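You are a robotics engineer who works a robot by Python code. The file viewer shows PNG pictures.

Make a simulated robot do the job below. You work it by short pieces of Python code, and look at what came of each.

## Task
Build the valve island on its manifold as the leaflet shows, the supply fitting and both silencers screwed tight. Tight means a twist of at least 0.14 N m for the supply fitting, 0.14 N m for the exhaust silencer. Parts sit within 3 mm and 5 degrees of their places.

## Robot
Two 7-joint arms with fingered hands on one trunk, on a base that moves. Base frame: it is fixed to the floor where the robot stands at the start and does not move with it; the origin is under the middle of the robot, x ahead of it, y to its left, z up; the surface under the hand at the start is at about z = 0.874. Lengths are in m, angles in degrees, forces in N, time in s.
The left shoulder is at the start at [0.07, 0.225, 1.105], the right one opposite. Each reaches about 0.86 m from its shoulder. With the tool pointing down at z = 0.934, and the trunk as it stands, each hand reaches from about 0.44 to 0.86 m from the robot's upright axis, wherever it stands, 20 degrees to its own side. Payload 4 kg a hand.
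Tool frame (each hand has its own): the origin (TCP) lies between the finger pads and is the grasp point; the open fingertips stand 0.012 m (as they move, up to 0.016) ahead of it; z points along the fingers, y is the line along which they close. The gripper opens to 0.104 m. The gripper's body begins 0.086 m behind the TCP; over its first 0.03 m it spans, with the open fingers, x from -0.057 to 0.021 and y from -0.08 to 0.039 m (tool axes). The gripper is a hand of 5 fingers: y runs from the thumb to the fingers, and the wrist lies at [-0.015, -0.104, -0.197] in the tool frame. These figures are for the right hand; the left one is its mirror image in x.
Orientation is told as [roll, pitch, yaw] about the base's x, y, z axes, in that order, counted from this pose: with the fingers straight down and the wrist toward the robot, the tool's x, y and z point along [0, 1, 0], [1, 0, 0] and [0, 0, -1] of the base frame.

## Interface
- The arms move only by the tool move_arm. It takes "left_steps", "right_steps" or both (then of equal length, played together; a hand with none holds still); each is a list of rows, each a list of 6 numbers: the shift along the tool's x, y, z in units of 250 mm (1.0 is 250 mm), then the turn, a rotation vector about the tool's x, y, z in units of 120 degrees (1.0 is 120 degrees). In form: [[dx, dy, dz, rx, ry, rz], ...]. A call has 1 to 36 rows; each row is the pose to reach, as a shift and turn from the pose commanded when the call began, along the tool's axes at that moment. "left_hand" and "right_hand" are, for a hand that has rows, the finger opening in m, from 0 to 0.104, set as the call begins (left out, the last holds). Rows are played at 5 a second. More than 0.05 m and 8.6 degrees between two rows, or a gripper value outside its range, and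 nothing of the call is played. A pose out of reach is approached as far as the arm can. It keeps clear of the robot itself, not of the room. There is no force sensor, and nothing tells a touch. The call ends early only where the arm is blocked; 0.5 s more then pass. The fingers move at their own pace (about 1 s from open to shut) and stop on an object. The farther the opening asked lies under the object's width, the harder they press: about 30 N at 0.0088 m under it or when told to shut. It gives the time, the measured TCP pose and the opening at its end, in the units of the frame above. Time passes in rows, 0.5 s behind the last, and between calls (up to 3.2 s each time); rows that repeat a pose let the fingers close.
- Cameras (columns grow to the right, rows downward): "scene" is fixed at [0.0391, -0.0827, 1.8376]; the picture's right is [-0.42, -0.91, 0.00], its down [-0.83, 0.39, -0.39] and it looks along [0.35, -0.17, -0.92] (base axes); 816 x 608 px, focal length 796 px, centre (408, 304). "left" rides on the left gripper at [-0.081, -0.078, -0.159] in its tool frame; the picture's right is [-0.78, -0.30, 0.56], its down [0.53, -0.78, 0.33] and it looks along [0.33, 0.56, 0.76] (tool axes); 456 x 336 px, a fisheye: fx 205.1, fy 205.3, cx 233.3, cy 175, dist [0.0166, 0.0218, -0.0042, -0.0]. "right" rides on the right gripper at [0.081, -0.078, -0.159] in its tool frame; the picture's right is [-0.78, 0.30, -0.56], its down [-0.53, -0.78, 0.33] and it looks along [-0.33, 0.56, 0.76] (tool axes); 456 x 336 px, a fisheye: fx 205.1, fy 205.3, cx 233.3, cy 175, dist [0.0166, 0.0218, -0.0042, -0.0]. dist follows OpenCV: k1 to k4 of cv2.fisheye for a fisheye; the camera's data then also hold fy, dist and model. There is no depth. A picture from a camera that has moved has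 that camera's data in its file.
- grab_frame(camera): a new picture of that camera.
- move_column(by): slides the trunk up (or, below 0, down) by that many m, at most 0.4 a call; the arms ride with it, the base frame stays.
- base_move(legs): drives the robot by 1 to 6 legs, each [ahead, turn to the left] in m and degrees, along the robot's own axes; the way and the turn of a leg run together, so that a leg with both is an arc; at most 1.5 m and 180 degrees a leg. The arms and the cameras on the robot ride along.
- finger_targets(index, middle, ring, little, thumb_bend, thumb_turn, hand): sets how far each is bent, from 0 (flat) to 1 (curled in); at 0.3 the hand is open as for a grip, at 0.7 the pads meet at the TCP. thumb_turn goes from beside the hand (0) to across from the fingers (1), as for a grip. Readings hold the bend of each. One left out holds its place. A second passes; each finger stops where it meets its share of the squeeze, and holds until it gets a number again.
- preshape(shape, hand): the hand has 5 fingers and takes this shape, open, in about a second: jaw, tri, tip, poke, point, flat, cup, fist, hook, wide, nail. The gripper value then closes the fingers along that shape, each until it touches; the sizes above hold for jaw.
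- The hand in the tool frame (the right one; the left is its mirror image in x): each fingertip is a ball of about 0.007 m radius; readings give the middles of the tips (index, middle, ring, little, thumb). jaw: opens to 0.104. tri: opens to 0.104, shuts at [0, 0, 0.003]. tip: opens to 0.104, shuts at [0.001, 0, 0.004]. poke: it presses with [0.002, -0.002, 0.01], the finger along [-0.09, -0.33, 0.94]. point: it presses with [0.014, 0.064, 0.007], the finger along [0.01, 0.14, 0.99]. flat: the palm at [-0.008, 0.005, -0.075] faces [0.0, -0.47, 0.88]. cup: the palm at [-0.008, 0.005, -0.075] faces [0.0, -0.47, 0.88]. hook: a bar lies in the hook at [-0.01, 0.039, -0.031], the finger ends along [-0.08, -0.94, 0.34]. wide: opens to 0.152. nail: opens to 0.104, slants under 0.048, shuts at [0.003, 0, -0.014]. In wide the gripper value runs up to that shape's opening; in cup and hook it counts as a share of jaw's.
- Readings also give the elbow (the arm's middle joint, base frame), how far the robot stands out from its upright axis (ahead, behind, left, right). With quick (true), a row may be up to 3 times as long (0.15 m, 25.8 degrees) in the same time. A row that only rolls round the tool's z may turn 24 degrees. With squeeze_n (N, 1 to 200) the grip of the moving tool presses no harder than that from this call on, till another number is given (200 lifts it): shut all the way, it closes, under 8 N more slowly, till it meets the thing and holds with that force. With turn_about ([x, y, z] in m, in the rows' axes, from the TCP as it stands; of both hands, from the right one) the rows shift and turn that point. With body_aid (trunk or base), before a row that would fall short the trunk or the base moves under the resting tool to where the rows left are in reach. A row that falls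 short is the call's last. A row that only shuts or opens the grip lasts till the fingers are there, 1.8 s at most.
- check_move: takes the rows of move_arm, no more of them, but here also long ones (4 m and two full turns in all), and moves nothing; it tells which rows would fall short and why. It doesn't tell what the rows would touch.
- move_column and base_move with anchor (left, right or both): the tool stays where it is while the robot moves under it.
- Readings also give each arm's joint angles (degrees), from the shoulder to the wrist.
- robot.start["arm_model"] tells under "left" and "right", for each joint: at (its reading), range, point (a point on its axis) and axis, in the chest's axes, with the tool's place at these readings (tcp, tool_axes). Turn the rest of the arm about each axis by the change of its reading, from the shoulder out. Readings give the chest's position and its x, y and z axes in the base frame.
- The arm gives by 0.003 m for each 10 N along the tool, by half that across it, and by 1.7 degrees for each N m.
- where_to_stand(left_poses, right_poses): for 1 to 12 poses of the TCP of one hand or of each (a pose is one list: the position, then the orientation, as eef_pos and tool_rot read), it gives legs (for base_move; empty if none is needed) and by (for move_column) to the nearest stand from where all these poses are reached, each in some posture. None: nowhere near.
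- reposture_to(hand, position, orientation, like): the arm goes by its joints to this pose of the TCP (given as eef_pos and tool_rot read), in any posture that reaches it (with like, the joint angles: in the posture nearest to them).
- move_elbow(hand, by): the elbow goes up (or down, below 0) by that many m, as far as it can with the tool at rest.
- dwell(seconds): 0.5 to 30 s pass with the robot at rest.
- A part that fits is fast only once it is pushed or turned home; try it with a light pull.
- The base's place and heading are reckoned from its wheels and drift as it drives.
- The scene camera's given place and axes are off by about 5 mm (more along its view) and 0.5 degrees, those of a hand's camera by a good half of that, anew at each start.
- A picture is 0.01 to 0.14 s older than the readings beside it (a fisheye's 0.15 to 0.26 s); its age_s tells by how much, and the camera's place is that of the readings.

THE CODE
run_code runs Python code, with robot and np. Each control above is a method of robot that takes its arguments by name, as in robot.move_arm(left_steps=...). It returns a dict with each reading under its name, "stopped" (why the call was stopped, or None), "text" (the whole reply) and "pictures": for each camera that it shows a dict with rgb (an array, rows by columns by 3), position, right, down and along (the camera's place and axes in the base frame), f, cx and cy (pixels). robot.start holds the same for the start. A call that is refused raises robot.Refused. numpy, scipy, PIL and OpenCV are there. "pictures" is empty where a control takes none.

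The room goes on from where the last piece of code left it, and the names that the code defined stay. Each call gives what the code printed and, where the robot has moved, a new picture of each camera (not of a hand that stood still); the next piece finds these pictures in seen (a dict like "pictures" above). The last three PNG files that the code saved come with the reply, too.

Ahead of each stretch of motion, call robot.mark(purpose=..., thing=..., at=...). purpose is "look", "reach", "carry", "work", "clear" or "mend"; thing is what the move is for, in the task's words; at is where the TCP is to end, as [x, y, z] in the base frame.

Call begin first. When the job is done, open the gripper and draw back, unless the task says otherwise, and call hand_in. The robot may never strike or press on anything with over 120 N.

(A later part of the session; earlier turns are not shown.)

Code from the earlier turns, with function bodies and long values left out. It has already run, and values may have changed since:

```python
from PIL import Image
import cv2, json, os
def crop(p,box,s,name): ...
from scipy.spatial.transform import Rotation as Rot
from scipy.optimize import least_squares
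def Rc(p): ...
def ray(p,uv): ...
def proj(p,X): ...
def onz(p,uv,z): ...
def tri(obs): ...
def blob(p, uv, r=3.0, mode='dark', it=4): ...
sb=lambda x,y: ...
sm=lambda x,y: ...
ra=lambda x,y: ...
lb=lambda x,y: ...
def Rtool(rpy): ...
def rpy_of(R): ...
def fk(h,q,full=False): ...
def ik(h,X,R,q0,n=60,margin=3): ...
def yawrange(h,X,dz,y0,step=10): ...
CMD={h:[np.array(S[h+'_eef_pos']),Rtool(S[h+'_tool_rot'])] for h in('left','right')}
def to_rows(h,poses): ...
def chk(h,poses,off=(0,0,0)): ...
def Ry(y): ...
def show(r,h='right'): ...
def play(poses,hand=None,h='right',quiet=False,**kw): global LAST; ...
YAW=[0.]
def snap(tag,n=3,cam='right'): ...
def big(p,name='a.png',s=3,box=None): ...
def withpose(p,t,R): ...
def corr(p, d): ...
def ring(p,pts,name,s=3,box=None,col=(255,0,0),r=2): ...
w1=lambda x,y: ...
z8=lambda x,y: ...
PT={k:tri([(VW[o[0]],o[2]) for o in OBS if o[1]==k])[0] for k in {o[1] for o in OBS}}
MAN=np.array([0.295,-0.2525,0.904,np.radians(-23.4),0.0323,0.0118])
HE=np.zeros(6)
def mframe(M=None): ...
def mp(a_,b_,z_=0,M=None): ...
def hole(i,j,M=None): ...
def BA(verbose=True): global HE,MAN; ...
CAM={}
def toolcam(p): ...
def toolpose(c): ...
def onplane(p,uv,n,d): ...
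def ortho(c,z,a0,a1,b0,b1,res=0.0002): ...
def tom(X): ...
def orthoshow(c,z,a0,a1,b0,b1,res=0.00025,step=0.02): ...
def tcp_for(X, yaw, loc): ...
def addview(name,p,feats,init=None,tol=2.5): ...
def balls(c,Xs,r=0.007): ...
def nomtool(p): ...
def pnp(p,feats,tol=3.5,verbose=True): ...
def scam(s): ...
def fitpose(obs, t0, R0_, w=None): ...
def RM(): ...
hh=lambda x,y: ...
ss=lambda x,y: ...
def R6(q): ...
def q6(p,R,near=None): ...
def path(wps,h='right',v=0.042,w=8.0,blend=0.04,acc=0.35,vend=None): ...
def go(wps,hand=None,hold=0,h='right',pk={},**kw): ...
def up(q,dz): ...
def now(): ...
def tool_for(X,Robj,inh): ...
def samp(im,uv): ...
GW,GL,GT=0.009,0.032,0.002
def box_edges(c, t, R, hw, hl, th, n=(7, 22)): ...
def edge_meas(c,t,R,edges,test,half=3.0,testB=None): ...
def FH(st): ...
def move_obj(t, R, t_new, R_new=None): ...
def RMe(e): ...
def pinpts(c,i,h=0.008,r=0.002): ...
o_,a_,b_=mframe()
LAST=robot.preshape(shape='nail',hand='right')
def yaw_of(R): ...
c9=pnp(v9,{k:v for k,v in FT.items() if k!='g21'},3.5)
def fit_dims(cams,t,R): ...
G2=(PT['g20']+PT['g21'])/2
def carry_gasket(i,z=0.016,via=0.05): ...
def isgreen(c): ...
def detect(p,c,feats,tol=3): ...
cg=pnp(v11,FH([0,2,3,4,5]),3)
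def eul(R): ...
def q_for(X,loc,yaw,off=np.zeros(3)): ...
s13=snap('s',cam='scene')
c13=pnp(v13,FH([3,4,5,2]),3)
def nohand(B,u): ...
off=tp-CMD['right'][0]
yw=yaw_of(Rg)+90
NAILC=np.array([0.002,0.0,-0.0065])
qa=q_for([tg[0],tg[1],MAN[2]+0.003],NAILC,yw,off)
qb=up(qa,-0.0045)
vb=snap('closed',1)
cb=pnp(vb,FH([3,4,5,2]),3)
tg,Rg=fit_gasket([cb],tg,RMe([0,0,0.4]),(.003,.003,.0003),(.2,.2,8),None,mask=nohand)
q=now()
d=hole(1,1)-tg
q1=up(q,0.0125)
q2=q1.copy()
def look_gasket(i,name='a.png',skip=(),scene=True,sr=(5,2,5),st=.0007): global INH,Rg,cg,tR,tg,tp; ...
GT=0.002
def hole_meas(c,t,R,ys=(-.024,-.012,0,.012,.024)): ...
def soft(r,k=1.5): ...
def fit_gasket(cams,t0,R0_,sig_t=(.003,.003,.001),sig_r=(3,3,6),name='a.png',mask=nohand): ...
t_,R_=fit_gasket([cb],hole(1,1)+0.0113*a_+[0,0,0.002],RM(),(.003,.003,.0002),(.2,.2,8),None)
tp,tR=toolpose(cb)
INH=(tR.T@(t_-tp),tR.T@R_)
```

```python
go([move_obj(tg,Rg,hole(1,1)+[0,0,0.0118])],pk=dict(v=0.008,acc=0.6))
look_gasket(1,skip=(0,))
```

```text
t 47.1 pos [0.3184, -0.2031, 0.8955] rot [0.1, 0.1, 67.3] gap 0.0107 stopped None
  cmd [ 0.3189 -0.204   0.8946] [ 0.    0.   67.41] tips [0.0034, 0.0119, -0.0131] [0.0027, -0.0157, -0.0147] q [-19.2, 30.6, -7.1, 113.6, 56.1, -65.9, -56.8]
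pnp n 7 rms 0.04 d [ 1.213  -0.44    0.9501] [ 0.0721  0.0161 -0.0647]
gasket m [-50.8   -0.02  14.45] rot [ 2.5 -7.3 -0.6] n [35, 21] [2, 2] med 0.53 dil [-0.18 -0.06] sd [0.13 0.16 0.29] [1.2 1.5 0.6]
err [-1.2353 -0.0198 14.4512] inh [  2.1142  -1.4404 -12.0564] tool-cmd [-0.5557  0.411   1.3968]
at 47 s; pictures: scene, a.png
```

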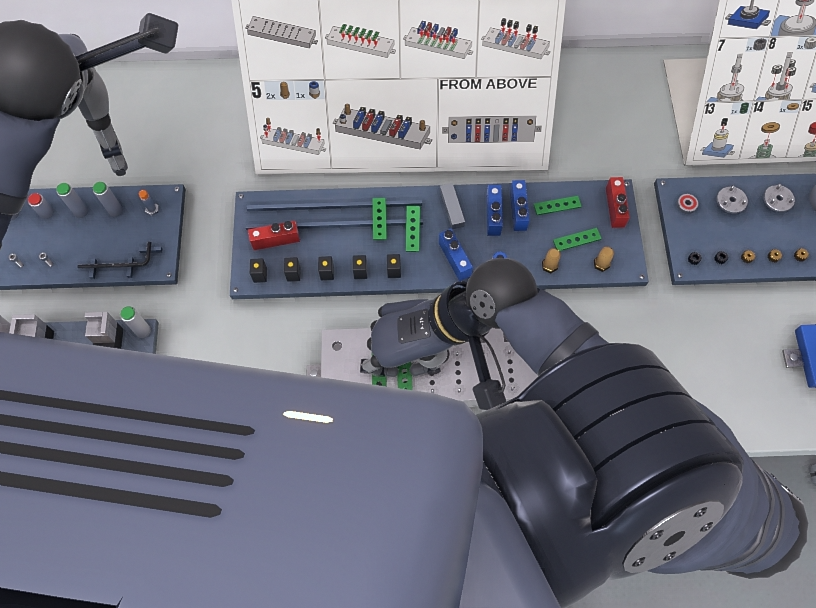

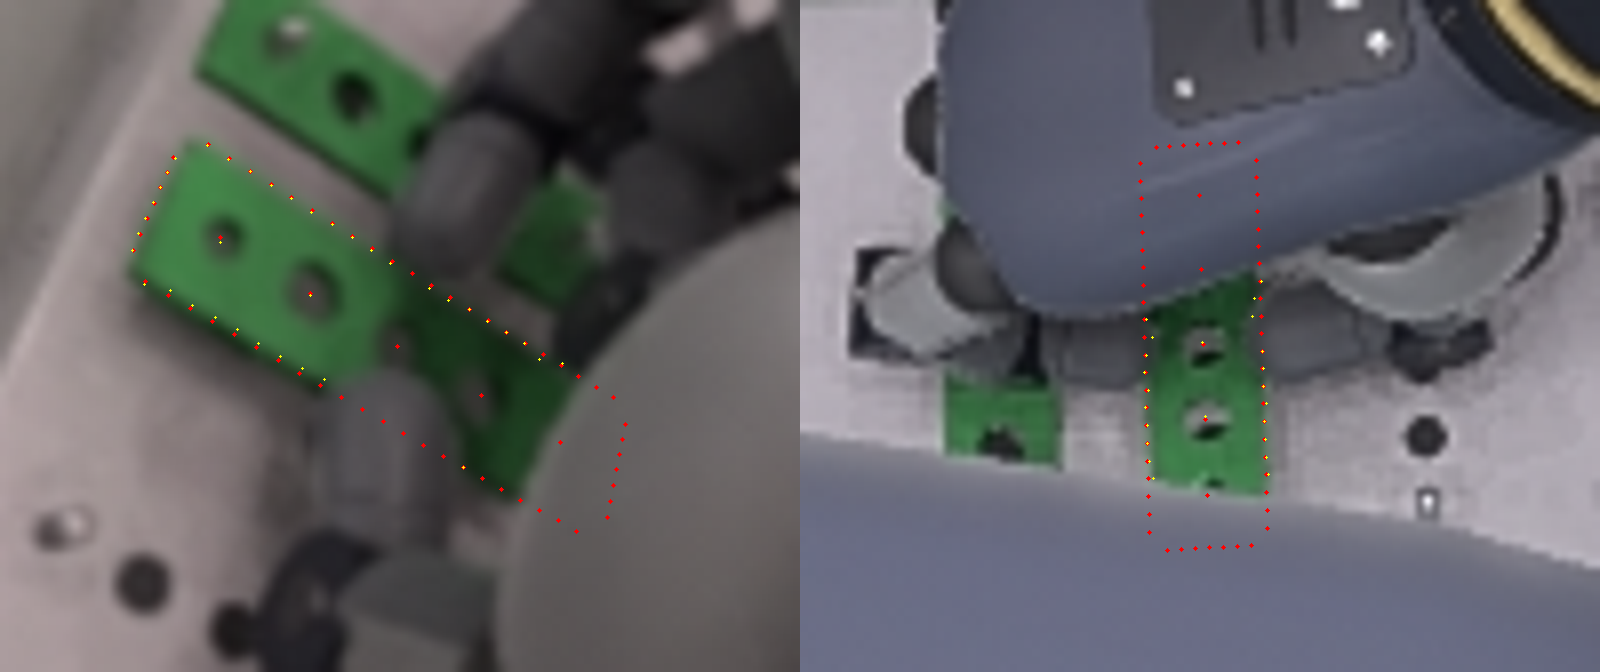

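```python
INH=(np.array([0.0014,-0.0009,-0.0103]),INH[1])
q=now()
go([up(q,-0.0075)],pk=dict(v=0.003,acc=0.5),hold=1)
look_gasket(1,skip=(0,))
```

```text
t 48.2 pos [0.3182, -0.2033, 0.8865] rot [0.1, 0.1, 67.3] gap 0.0106 stopped None
  cmd [ 0.3189 -0.204   0.8871] [ 0.    0.   67.41] tips [0.0034, 0.0119, -0.0131] [0.0027, -0.0157, -0.0147] q [-19.0, 30.2, -7.6, 112.1, 56.1, -65.0, -57.9]
pnp n 7 rms 0.05 d [ 0.674   0.6516 -1.6397] [-0.0689  0.0121 -0.0007]
gasket m [-49.87   1.23   4.31] rot [ 4.7 -7.4 -1.1] n [32, 18] [2, 2] med 0.42 dil [ 0.63 -0.08] sd [0.16 0.17 0.33] [1.3 1.6 0.7]
err [-0.299   1.2323  4.3063] inh [  0.4265  -1.0773 -10.001 ] tool-cmd [-1.4763 -0.652   0.8056]
at 48 s; pictures: scene, right, a.png
```

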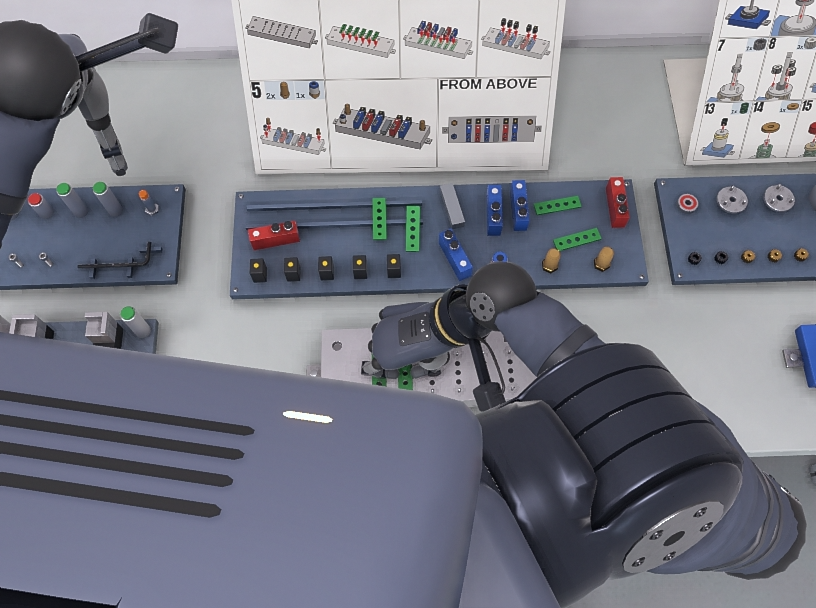

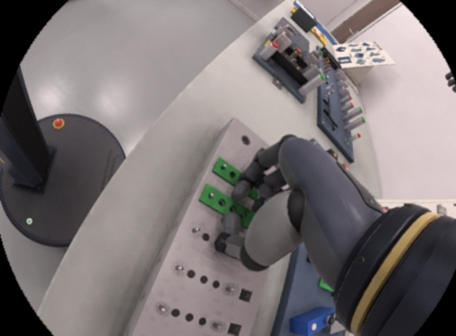

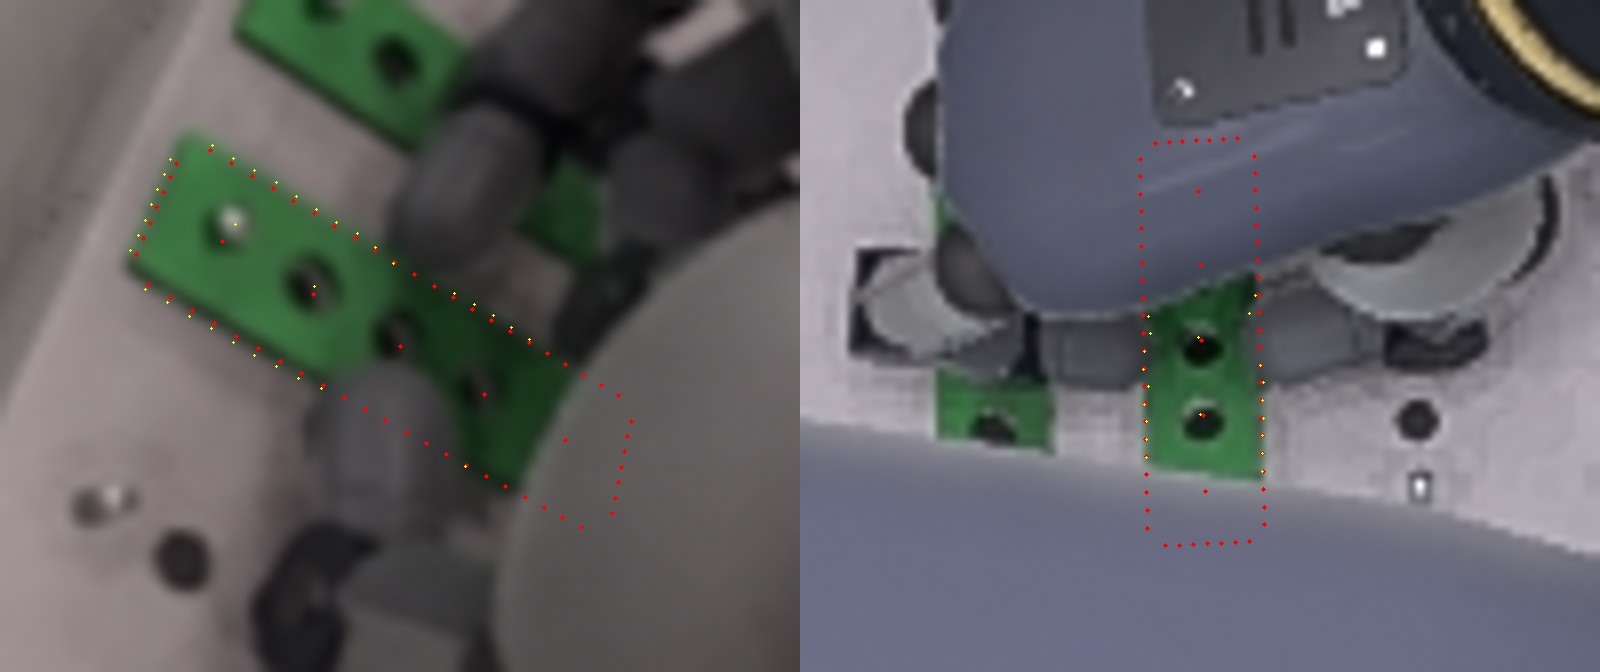

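```python
q=now(); robot.mark(purpose='clear',thing='gasket',at=list(map(float,q[:3]+[0,0,0.03])))
go([up(q,0.0008)],hand=0.027,hold=1)
go([up(q,0.035)],hold=1)
v14=snap('rel1'); c14=pnp(v14,FH([2,3,4,5]),3); print((toolpose(c14)[0]-CMD['right'][0])*1000)
fit_gasket([c14],hole(1,1)+[0,0,0.002],RM(),(.002,.002,.003),(3,1,3),'a.png')
g3t,g3R=fit_gasket([CAM['v2'],CAM['v5'],c9,CAM['sc']],(PT['g30']+PT['g31'])/2+[0,0,0.001],RMe([12,0,-3]),(.002,.002,.002),(4,0.5,3),'b.png')
g2t,g2R=fit_gasket([CAM['v2'],CAM['v5'],c9,CAM['sc']],G2,RMe([0,0,0]),(.002,.002,.002),(.5,0.5,3),None)
print(g2t,g3t)
# blank plate height
for n,us,ur in (('blank near-right',sb(856,181),ra(797,512)),('blank near-left',sb(812,193),ra(767,492))):
    X,r=tri([(CAM['sc'],us),(CAM['R0'],ur)]); print(n,tom(X)*1000,X[2],r)
```

```text
t 49.9 pos [0.3189, -0.2046, 0.8884] rot [0.1, 0.1, 67.3] gap 0.0272 stopped None
  cmd [ 0.3189 -0.204   0.8879] [ 0.    0.   67.41] tips [0.0021, 0.0197, -0.0139] [0.0022, -0.0223, -0.0151] q [-19.1, 30.3, -7.5, 112.3, 56.2, -65.1, -57.8]
t 51.1 pos [0.3193, -0.2048, 0.9225] rot [0.1, 0.1, 67.3] gap 0.0279 stopped None
  cmd [ 0.3189 -0.204   0.9221] [ 0.    0.   67.41] tips [0.0019, 0.0213, -0.0145] [0.0022, -0.0223, -0.0151] q [-19.2, 32.3, -6.0, 118.2, 56.7, -68.6, -53.0]
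pnp n 8 rms 0.05 d [-0.3293 -0.697   1.021 ] [ 0.0851 -0.0257  0.0272]
[-1.3427 -0.9295 -0.3119]
gasket m [-48.93   0.47   3.35] rot [ 0.5 -0.   0.1] n [39] [2] med 0.15 dil [0.23] sd [0.88 0.67 2.11] [2.2 1.  1. ]
gasket m [-32.86 210.73  -7.99] rot [11.1 -0.1 -3.1] n [58, 58, 45, 58] [5, 5, 4, 3] med 0.22 dil [-0.08 -0.07 -0.29  0.  ] sd [0.03 0.08 0.22] [0.6 0.5 0.1]
gasket m [-78.03 227.09  -5.58] rot [-0.9 -0.1 -0.1] n [47, 58, 58, 58] [3, 3, 5, 0] med 0.24 dil [-0.23 -0.24 -0.15  0.  ] sd [0.05 0.11 0.28] [0.3 0.5 0.1]
[ 0.5351 -0.2692  0.888 ] [ 0.5022 -0.3041  0.8856]
blank near-right [ 37.5072 213.7458   3.0121] 0.8965746050829382 [array([ 0. , -0.8]), array([-0.4,  0.3])]
blank near-left [ 20.7414 212.7605  -5.3038] 0.8882586351560839 [array([-0. , -0.2]), array([-0.1,  0.1])]
at 51 s; pictures: scene, right, a.png
```

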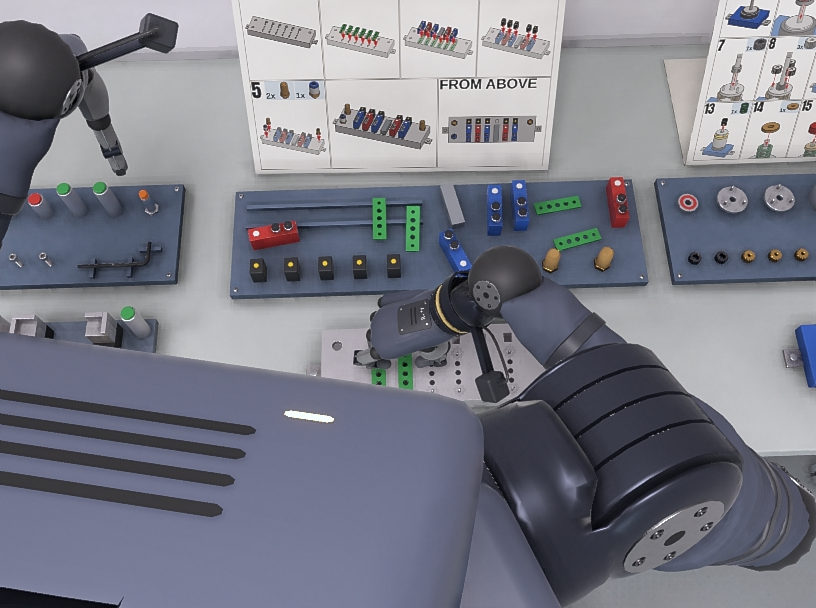

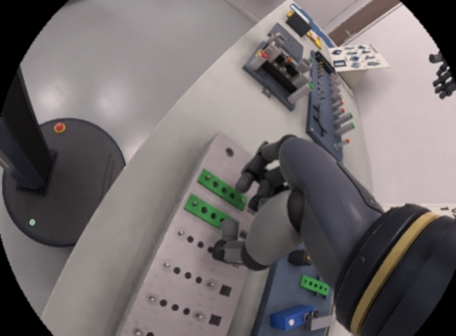

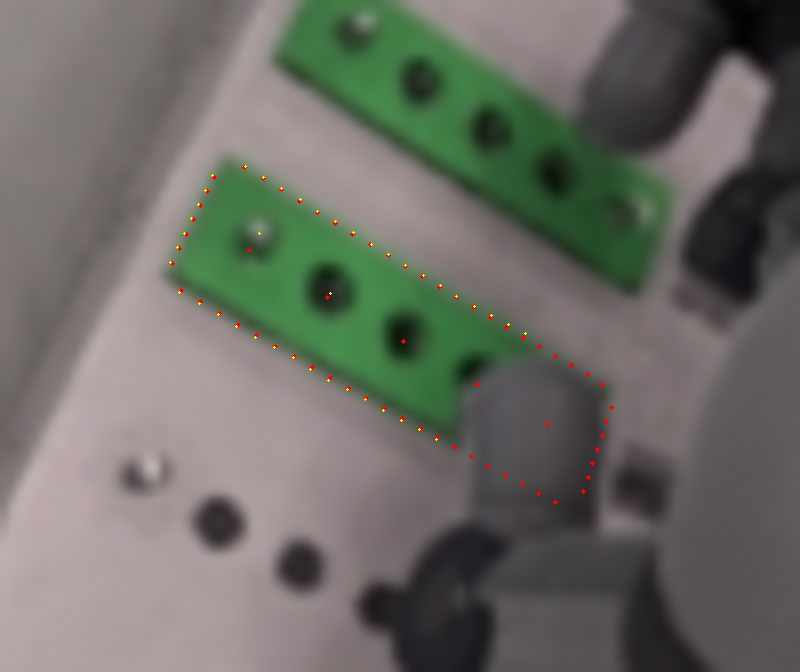

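```python
RIN=RM().T@Ry(np.degrees(MAN[3])+90)   # tool axes in the part's axes for a narrow grip
def grip_q(t,R,loc=(0.002,-0.0003,-0.0105),back=0.,off=np.zeros(3)):
    Rt=R@RIN; return q6(t-Rt@(np.array(loc)+[0,0,back])-off,Rt)
OFFT=np.array([-0.0008,-0.0005,0.0005])
qg=grip_q(g3t-0.0008*a_,g3R,off=OFFT); qh=grip_q(g3t-0.0008*a_,g3R,back=0.014,off=OFFT); qh2=grip_q(g3t,g3R,back=0.06,off=OFFT); print(qg)
robot.mark(purpose='reach',thing='gasket',at=list(map(float,qg[:3])))
q=now()
go([(q[0]+0.03,q[1]-0.015,0.945,q[3]),qh2,qh],hold=1)
v15=snap('hover_g3'); s15=snap('s',cam='scene')
FT={f'c{i}':('yellow',0.0042,0.2) for i in range(5)}; FT.update({k:('ngreen',0.0028,0.3) for k in('g21','g31')}); FT.update(FH([3,4,5]))
c15=pnp(v15,FT,3.5); tp,tR=toolpose(c15); print('tool-cmd',(tp-CMD['right'][0])*1000)
t_,R_=fit_gasket([c15,scam(s15)],g3t,g3R,(.002,.002,.002),(1,0.5,3),None)
print('gasket in tool',tR.T@(t_-tp)*1000, np.degrees(Rot.from_matrix(tR.T@R_@RIN).as_rotvec()))
T_=np.array(LAST['right_fingertips']); Xs=tp+T_[[0,4]]@tR.T
ring(c15,balls(c15,Xs),'a.png',8,(160,150,300,300),r=1); S9=scam(s15); ring(S9,balls(S9,Xs),'b.png',10,(360,175,480,270),r=1)
```

```text
[ 0.507  -0.3044  0.8752 63.5082 -5.0245 -9.9487]
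t 53.1 pos [0.5053, -0.3046, 0.8881] rot [-10.9, 0.2, 63.6] gap 0.0275 stopped None
  cmd [ 0.5046 -0.3032  0.8889] [-11.15   0.06  63.5 ] tips [0.0019, 0.0213, -0.0145] [0.0022, -0.0223, -0.0151] q [7.8, 30.5, -7.3, 82.8, 61.4, -63.1, -72.7]
pnp n 7 rms 0.08 d [ 0.8782  0.7256 -0.2502] [-0.0168  0.0272  0.0243]
tool-cmd [-1.4783 -1.58    0.4156]
gasket m [-32.87 210.79  -7.83] rot [10.5 -0.1 -3. ] n [40, 38] [2, 2] med 0.2 dil [-0.36 -0.01] sd [0.1  0.17 0.25] [0.7 0.5 0.3]
gasket in tool [1.7163 0.2009 3.3115] [-0.0582  0.4962  0.0368]
at 53 s; pictures: scene, right, a.png, b.png
```

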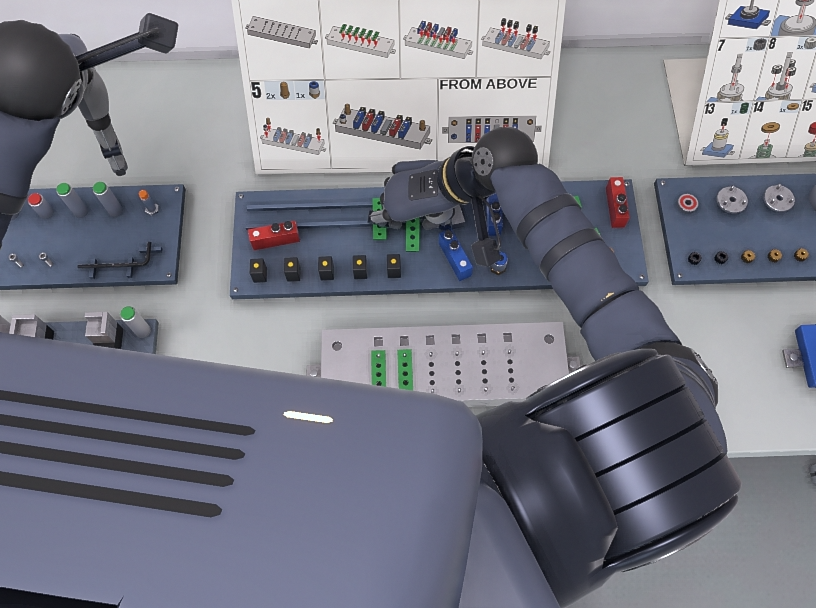

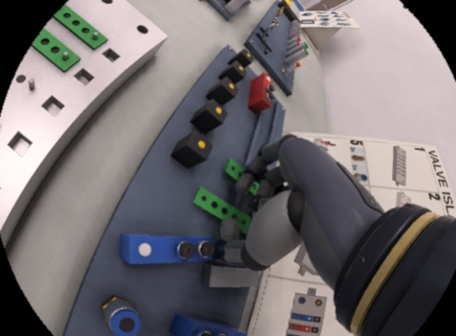

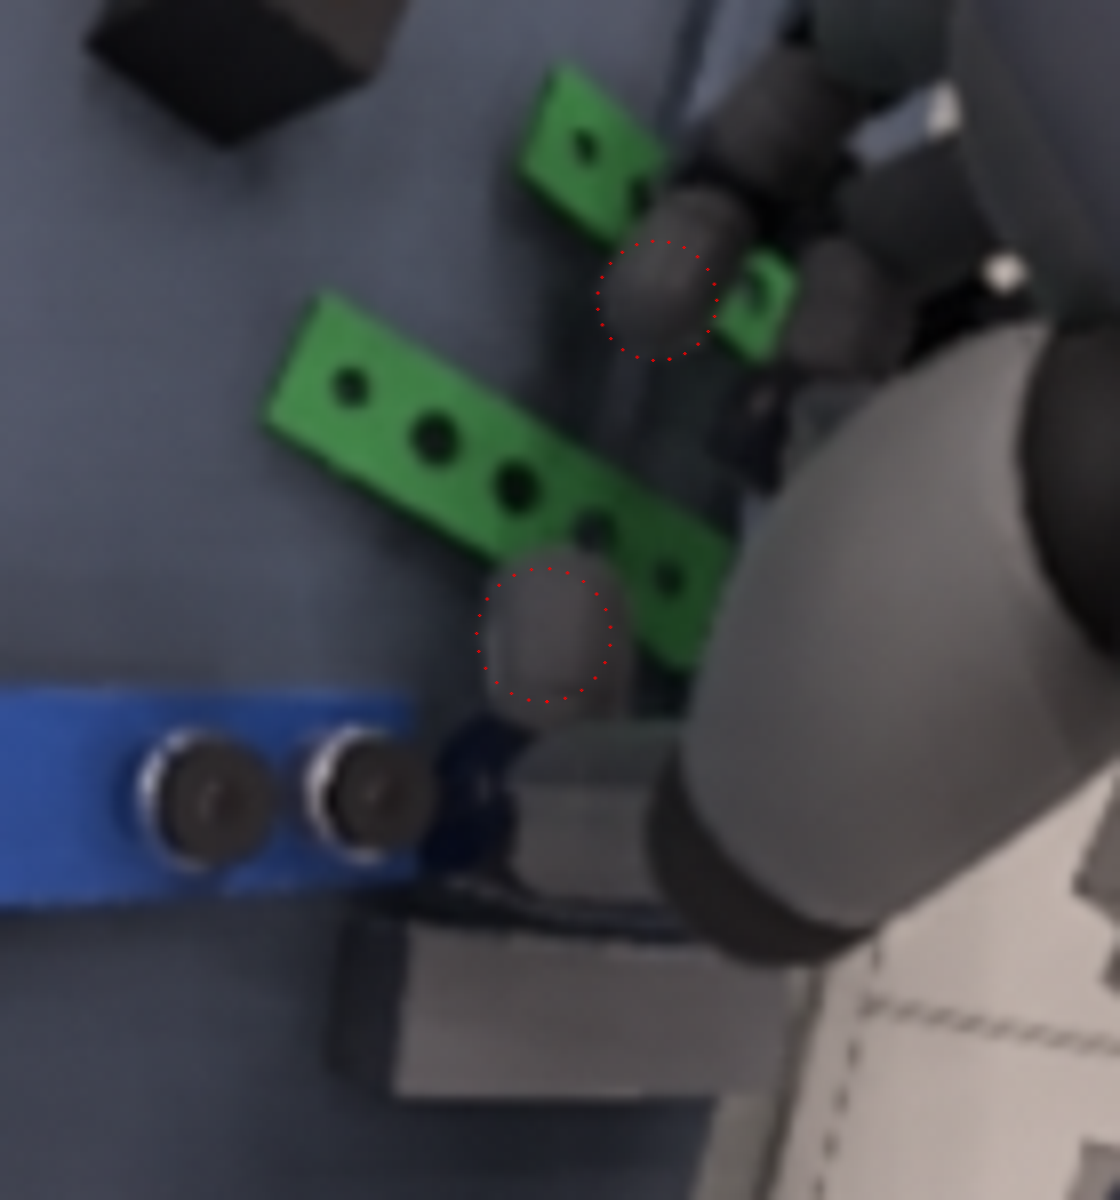

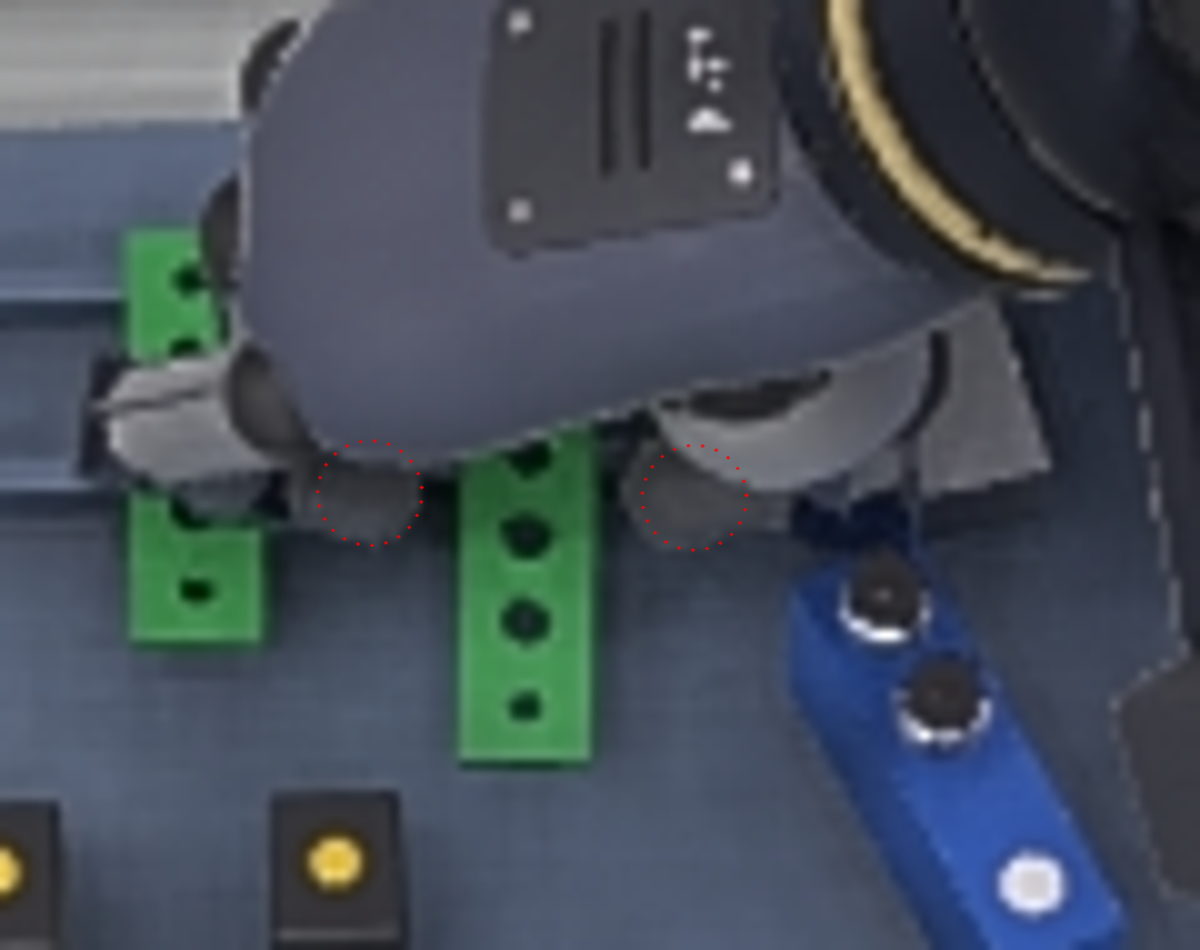

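```python
p,Rt=CMD['right']; qg=q6(p+Rt@[0,0,0.014],Rt)
go([qg],pk=dict(v=0.007))
play([tuple(CMD['right'])],hand=0.0,squeeze_n=5)
vb=snap('closed',1)
robot.mark(purpose='carry',thing='gasket',at=list(map(float,hole(2,1))))
go([q6(p+Rt@[0,0,-0.012],Rt)],pk=dict(v=0.008,acc=0.5),hold=1)
v16=snap('lift'); s16=snap('s',cam='scene'); c16=pnp(v16,{k:v for k,v in FT.items() if k!='g31'},3.5); tp,tR=toolpose(c16); print('tool-cmd',(tp-CMD['right'][0])*1000)
t,R=fit_gasket([c16,scam(s16)],tp+tR@[0.002,0,-0.0105],tR@RIN.T,(.002,.002,.002),(6,6,6),'a.png'); INH=(tR.T@(t-tp),tR.T@R)
print('gasket in tool',INH[0]*1000, np.degrees(Rot.from_matrix(INH[1]@RIN).as_rotvec()))
big(vb,'b.png',9,(160,150,290,280))
```

```text
t 54.2 pos [0.5057, -0.3044, 0.8749] rot [-10.9, 0.2, 63.6] gap 0.0275 stopped None
  cmd [ 0.507  -0.3044  0.8752] [-11.15   0.06  63.5 ] tips [0.0019, 0.0213, -0.0145] [0.0022, -0.0223, -0.0151] q [8.4, 29.7, -7.8, 79.8, 61.7, -61.8, -74.7]
t 55.7 pos [0.5056, -0.3048, 0.8752] rot [-11.0, 0.2, 63.4] gap 0.0115 stopped None
  cmd [ 0.507  -0.3044  0.8752] [-11.15   0.06  63.5 ] tips [0.0046, 0.0134, -0.0126] [0.0025, -0.016, -0.0154] q [8.4, 29.7, -7.7, 79.8, 61.7, -61.8, -74.8]
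t 57.1 pos [0.5021, -0.3027, 0.8998] rot [-11.0, 0.2, 63.4] gap 0.0114 stopped None
  cmd [ 0.5025 -0.3022  0.9007] [-11.15   0.06  63.5 ] tips [0.0046, 0.0134, -0.0126] [0.0035, -0.0155, -0.0156] q [7.2, 31.3, -7.1, 85.6, 61.1, -64.1, -70.4]
pnp n 6 rms 0.11 d [0.2682 1.8023 1.1496] [-0.0462 -0.0363 -0.138 ]
tool-cmd [-1.4106 -1.1165 -1.0877]
gasket m [-33.84 206.65  15.05] rot [12.8 -7.  -5.6] n [33, 35] [2, 2] med 0.33 dil [ 0.04 -0.05] sd [0.15 0.19 0.34] [1.1 2.1 0.7]
gasket in tool [ 0.986   0.4204 -9.4028] [ 7.0639 -1.5367  1.0644]
at 57 s; pictures: scene, right, a.png, b.png
```

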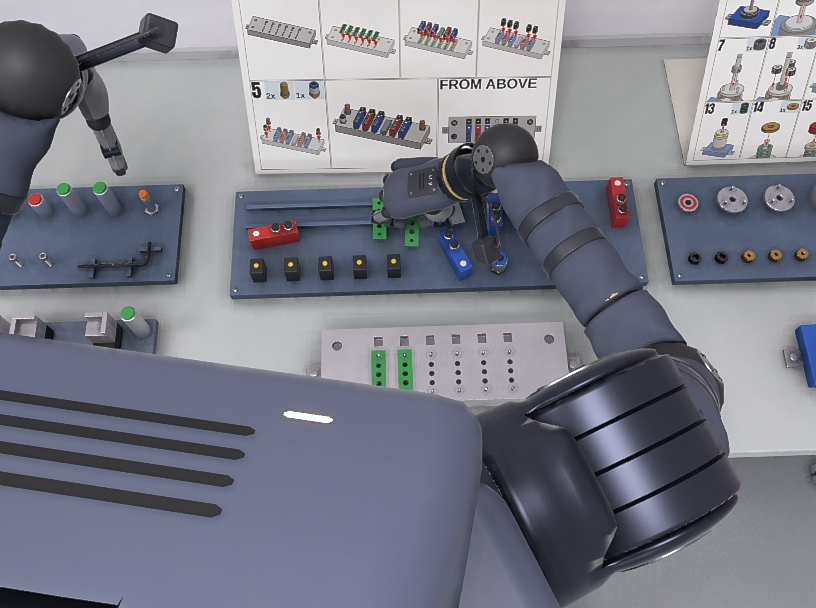

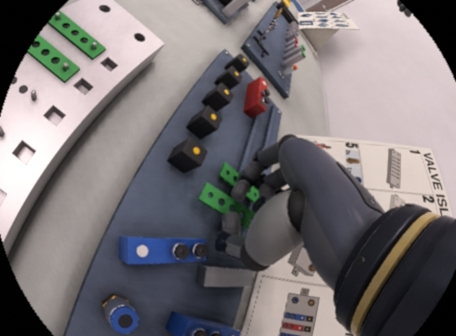

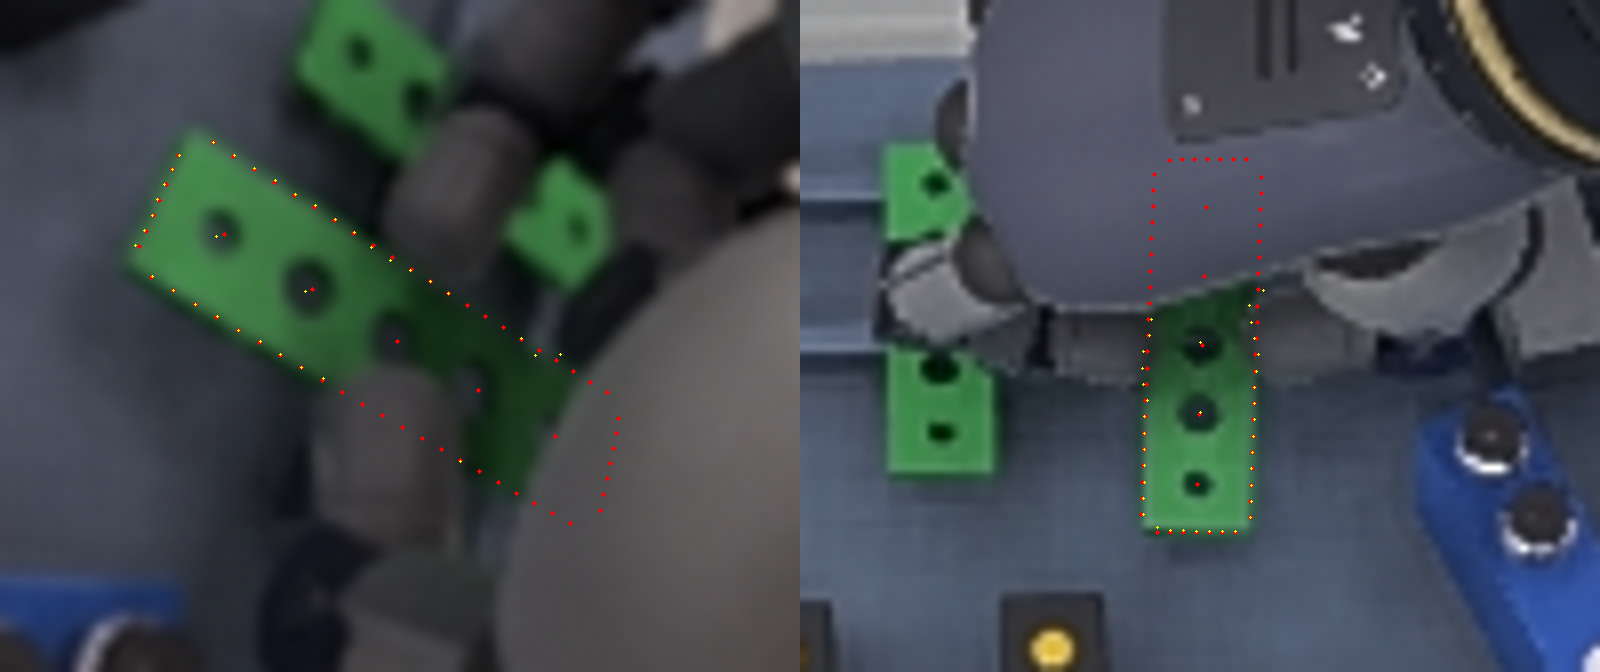

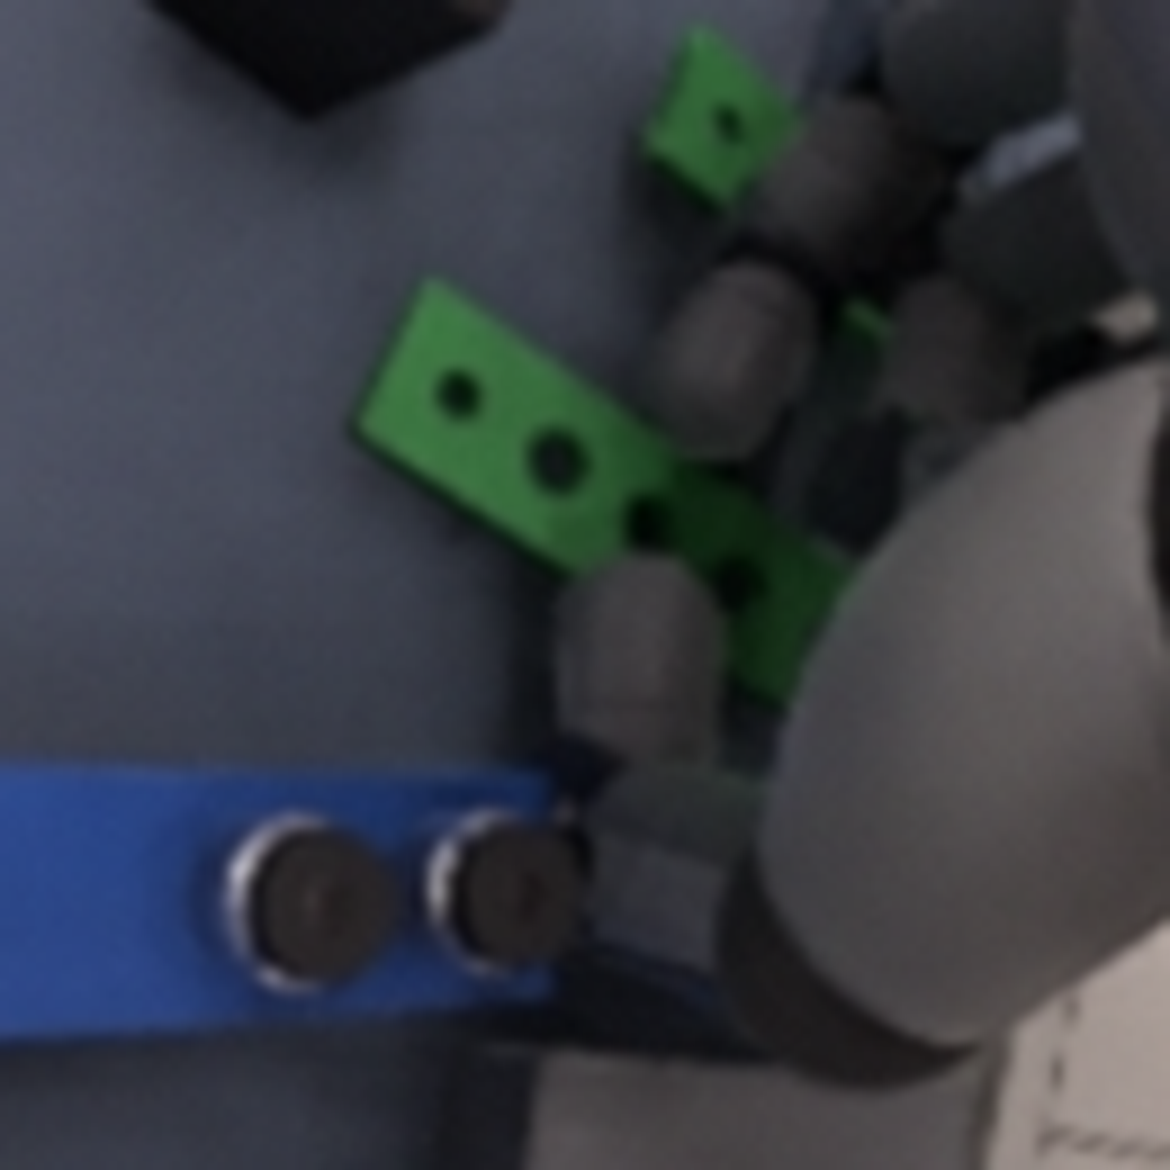

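```python
for i in range(6):
    for j in range(3): PT[f'k{i}{j}']=hole(i,j)+[0,0,0.0015]
def FK(st): return {f'k{i}{j}':('ngreen',0.0032,0.25) for i in st for j in range(3)}
ob=detect(v14,c14,FK([0,1]),2); print([(k,(uv-proj(c14,PT[k])).round(2)) for k,uv,_ in ob])
OFFM=np.array([-0.0016,-0.0011,0.0004])
def pnp(p,feats,tol=3.5,verbose=True,off=None):
    c0=corr(p,HE); c=c0; off=OFFM if off is None else off; pc,Rcmd=p['cmd']
    for it in range(2):
        ob=detect(p,c,feats,tol if it==0 else 1.2)
        if not ob: print('no features'); return c0
        X=np.array([PT[o[0]] for o in ob]);U=np.array([o[1] for o in ob]);sg=np.array([o[2] for o in ob])[:,None]
        def f(d):
            cc=corr(c0,d); t,R=toolpose(cc)
            return np.r_[d[:3]/0.0009,d[3:]/np.radians(0.12),soft((t-pc-off)/[0.0007,0.0007,0.0004],2),soft(((proj(cc,X)-U)/sg).ravel())]
        r=least_squares(f,np.zeros(6),x_scale=1e-3); c=corr(c0,r.x)
    e=proj(c,X)-U
    if verbose: print('pnp n',len(ob),'rms',np.sqrt((e**2).mean()).round(2),'tool-cmd',((toolpose(c)[0]-pc)*1000).round(2))
    c['ob']=ob
    return c
DONE=[0,1]
def look_gasket(i,name='a.png',scene=True,sr=(5,3,5),st=.0007):
    global INH,tp,tR,cg,tg,Rg
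    v=snap('m'); F=FH([k for k in range(6) if k!=i and k not in DONE]); F.update(FK(DONE)); cg=pnp(v,F,3); tp,tR=toolpose(cg)
    cams=[cg]+([scam(snap('s',cam='scene'))] if scene else [])
    tg,Rg=fit_gasket(cams,tp+tR@INH[0],tR@INH[1],(.003,.003,st),sr,name)
    INH=(tR.T@(tg-tp),tR.T@Rg); print('err',((tom(tg)-tom(hole(i,1)))*1000).round(2),'inh',(INH[0]*1000).round(2),np.degrees(Rot.from_matrix(INH[1]@RIN).as_rotvec()).round(1))
def carry_gasket(i,z=0.018,zc=0.932,roll=-5):
    qT=tool_for(hole(i,1)+[0,0,z]-OFFM,RMe([0,roll,0]),INH); print('target',qT)
    q0=now(); q0[2]=zc; q1=qT.copy(); q1[2]=zc; q1[:2]+=0.015*b_[:2]
    robot.mark(purpose='carry',thing='gasket',at=list(map(float,qT[:3]-[0,0,z-0.004])))
    go([q0,q1,qT],hold=1,pk=dict(v=0.036,acc=0.3))
carry_gasket(2); look_gasket(2)
```

```text
[('k00', array([ 0.77, -0.18])), ('k01', array([ 0.99, -0.12])), ('k02', array([ 0.72, -0.56])), ('k10', array([ 0.12, -1.06])), ('k11', array([ 0.58, -0.1 ])), ('k12', array([ 0.56, -0.27]))]
target [ 0.3045 -0.2348  0.9017 67.6371  2.5163  0.6546]
t 59.6 pos [0.3024, -0.2352, 0.9032] rot [1.6, -2.0, 67.4] gap 0.0114 stopped None
  cmd [ 0.3045 -0.2348  0.9017] [ 1.56 -2.08 67.61] tips [0.0046, 0.0134, -0.0126] [0.0035, -0.0155, -0.0156] q [-23.7, 33.4, -0.9, 113.3, 64.8, -65.9, -62.5]
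pnp n 10 rms 0.18 tool-cmd [-2.08 -0.89 -0.86]
gasket m [-15.86  -1.64  17.68] rot [ 0.4 -7.5  0. ] n [36, 26] [2, 2] med 0.37 dil [-0.02 -0.05] sd [0.12 0.15 0.25] [0.9 1.7 0.5]
err [ 0.66 -1.64 17.68] inh [  2.12  -0.24 -10.34] [ 9.3 -1.8  1. ]
at 60 s; pictures: scene, right, a.png
```

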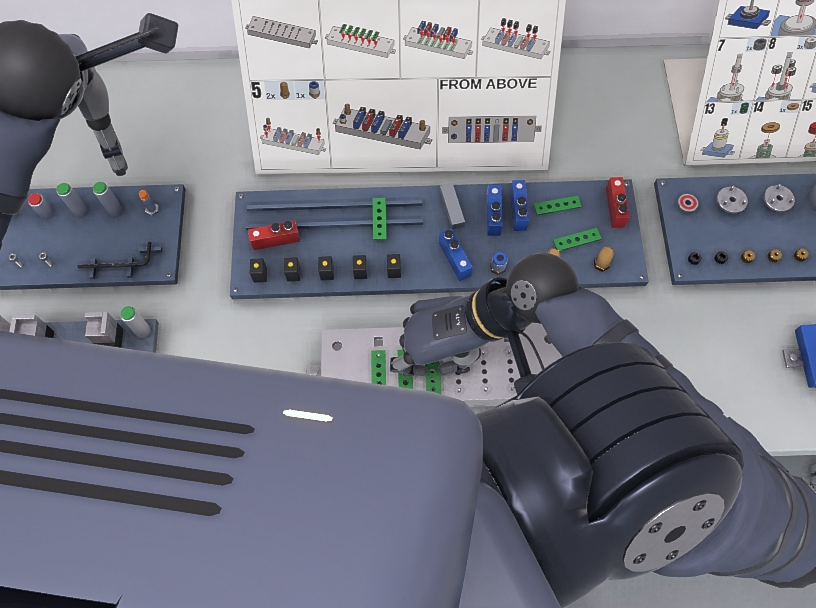

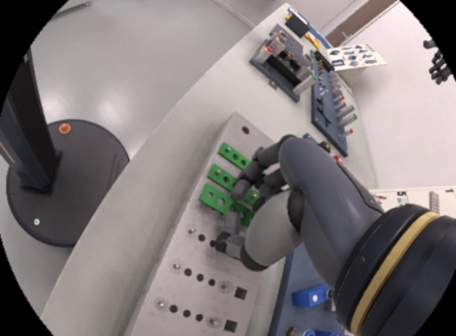

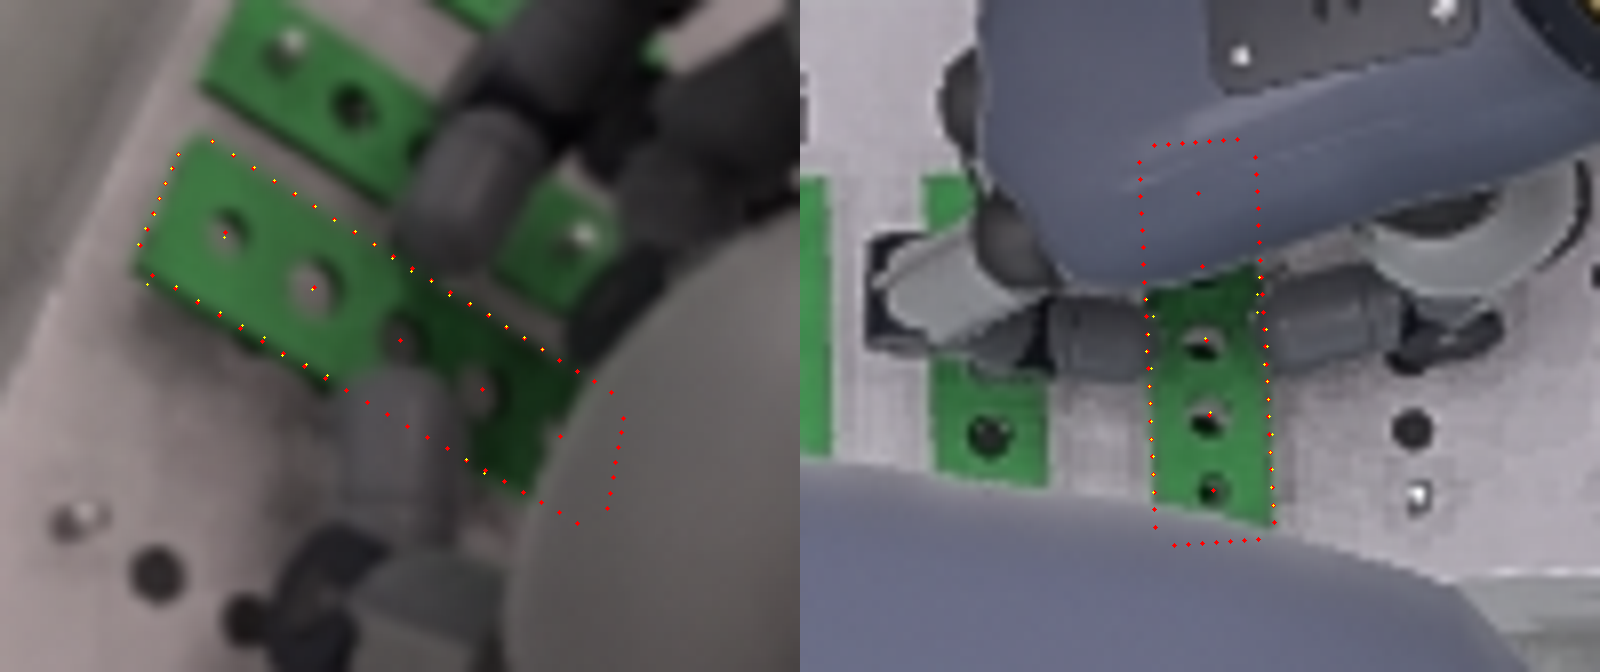

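```python
for i in range(6):
    for j in range(3): PT[f'k{i}{j}']=hole(i,j)+[0,0,0.0024]
look_gasket(2,None)
def seat_gasket(i,ztop=0.0045):
    e=eul(Rg); Rn=RMe([e[0],e[1],0])
    qa=move_obj(tg,Rg,hole(i,1)+[0,0,0.013],Rn); qb=move_obj(tg,Rg,hole(i,1)+[0,0,ztop],Rn)
    Q=[qa,qa+(qb-qa)*0.2,qa+(qb-qa)*0.45,qa+(qb-qa)*0.75,qb,qb]
    play([(x[:3],R6(x)) for x in Q]); YAW[0]=qb[3]
seat_gasket(2); look_gasket(2)
```

```text
pnp n 10 rms 0.07 tool-cmd [-2.15 -0.88 -0.51]
gasket m [-15.82  -1.72  18.18] rot [ 0.6 -8.4 -0.2] n [36, 26] [2, 2] med 0.37 dil [ 0.01 -0.04] sd [0.12 0.15 0.25] [0.9 1.7 0.5]
err [ 0.71 -1.72 18.18] inh [  2.14  -0.25 -10.49] [10.3 -2.   1.2]
t 60.9 pos [0.3056, -0.2353, 0.8888] rot [1.6, -2.0, 68.0] gap 0.0113 stopped None
  cmd [ 0.3063 -0.2349  0.888 ] [ 1.56 -2.08 67.82] tips [0.0046, 0.0134, -0.0126] [0.0035, -0.0155, -0.0156] q [-22.6, 33.0, -2.1, 110.5, 65.0, -65.1, -64.7]
pnp n 9 rms 0.11 tool-cmd [-2.13 -1.18  1.06]
gasket m [-16.22   0.69   6.28] rot [ 0.5 -9.5 -0.6] n [35, 25] [2, 2] med 0.37 dil [ 0.24 -0.08] sd [0.13 0.16 0.26] [1.  1.7 0.5]
err [0.3  0.69 6.28] inh [  1.6   -0.29 -10.72] [11.3 -1.9  2.1]
at 61 s; pictures: scene, right, a.png
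```

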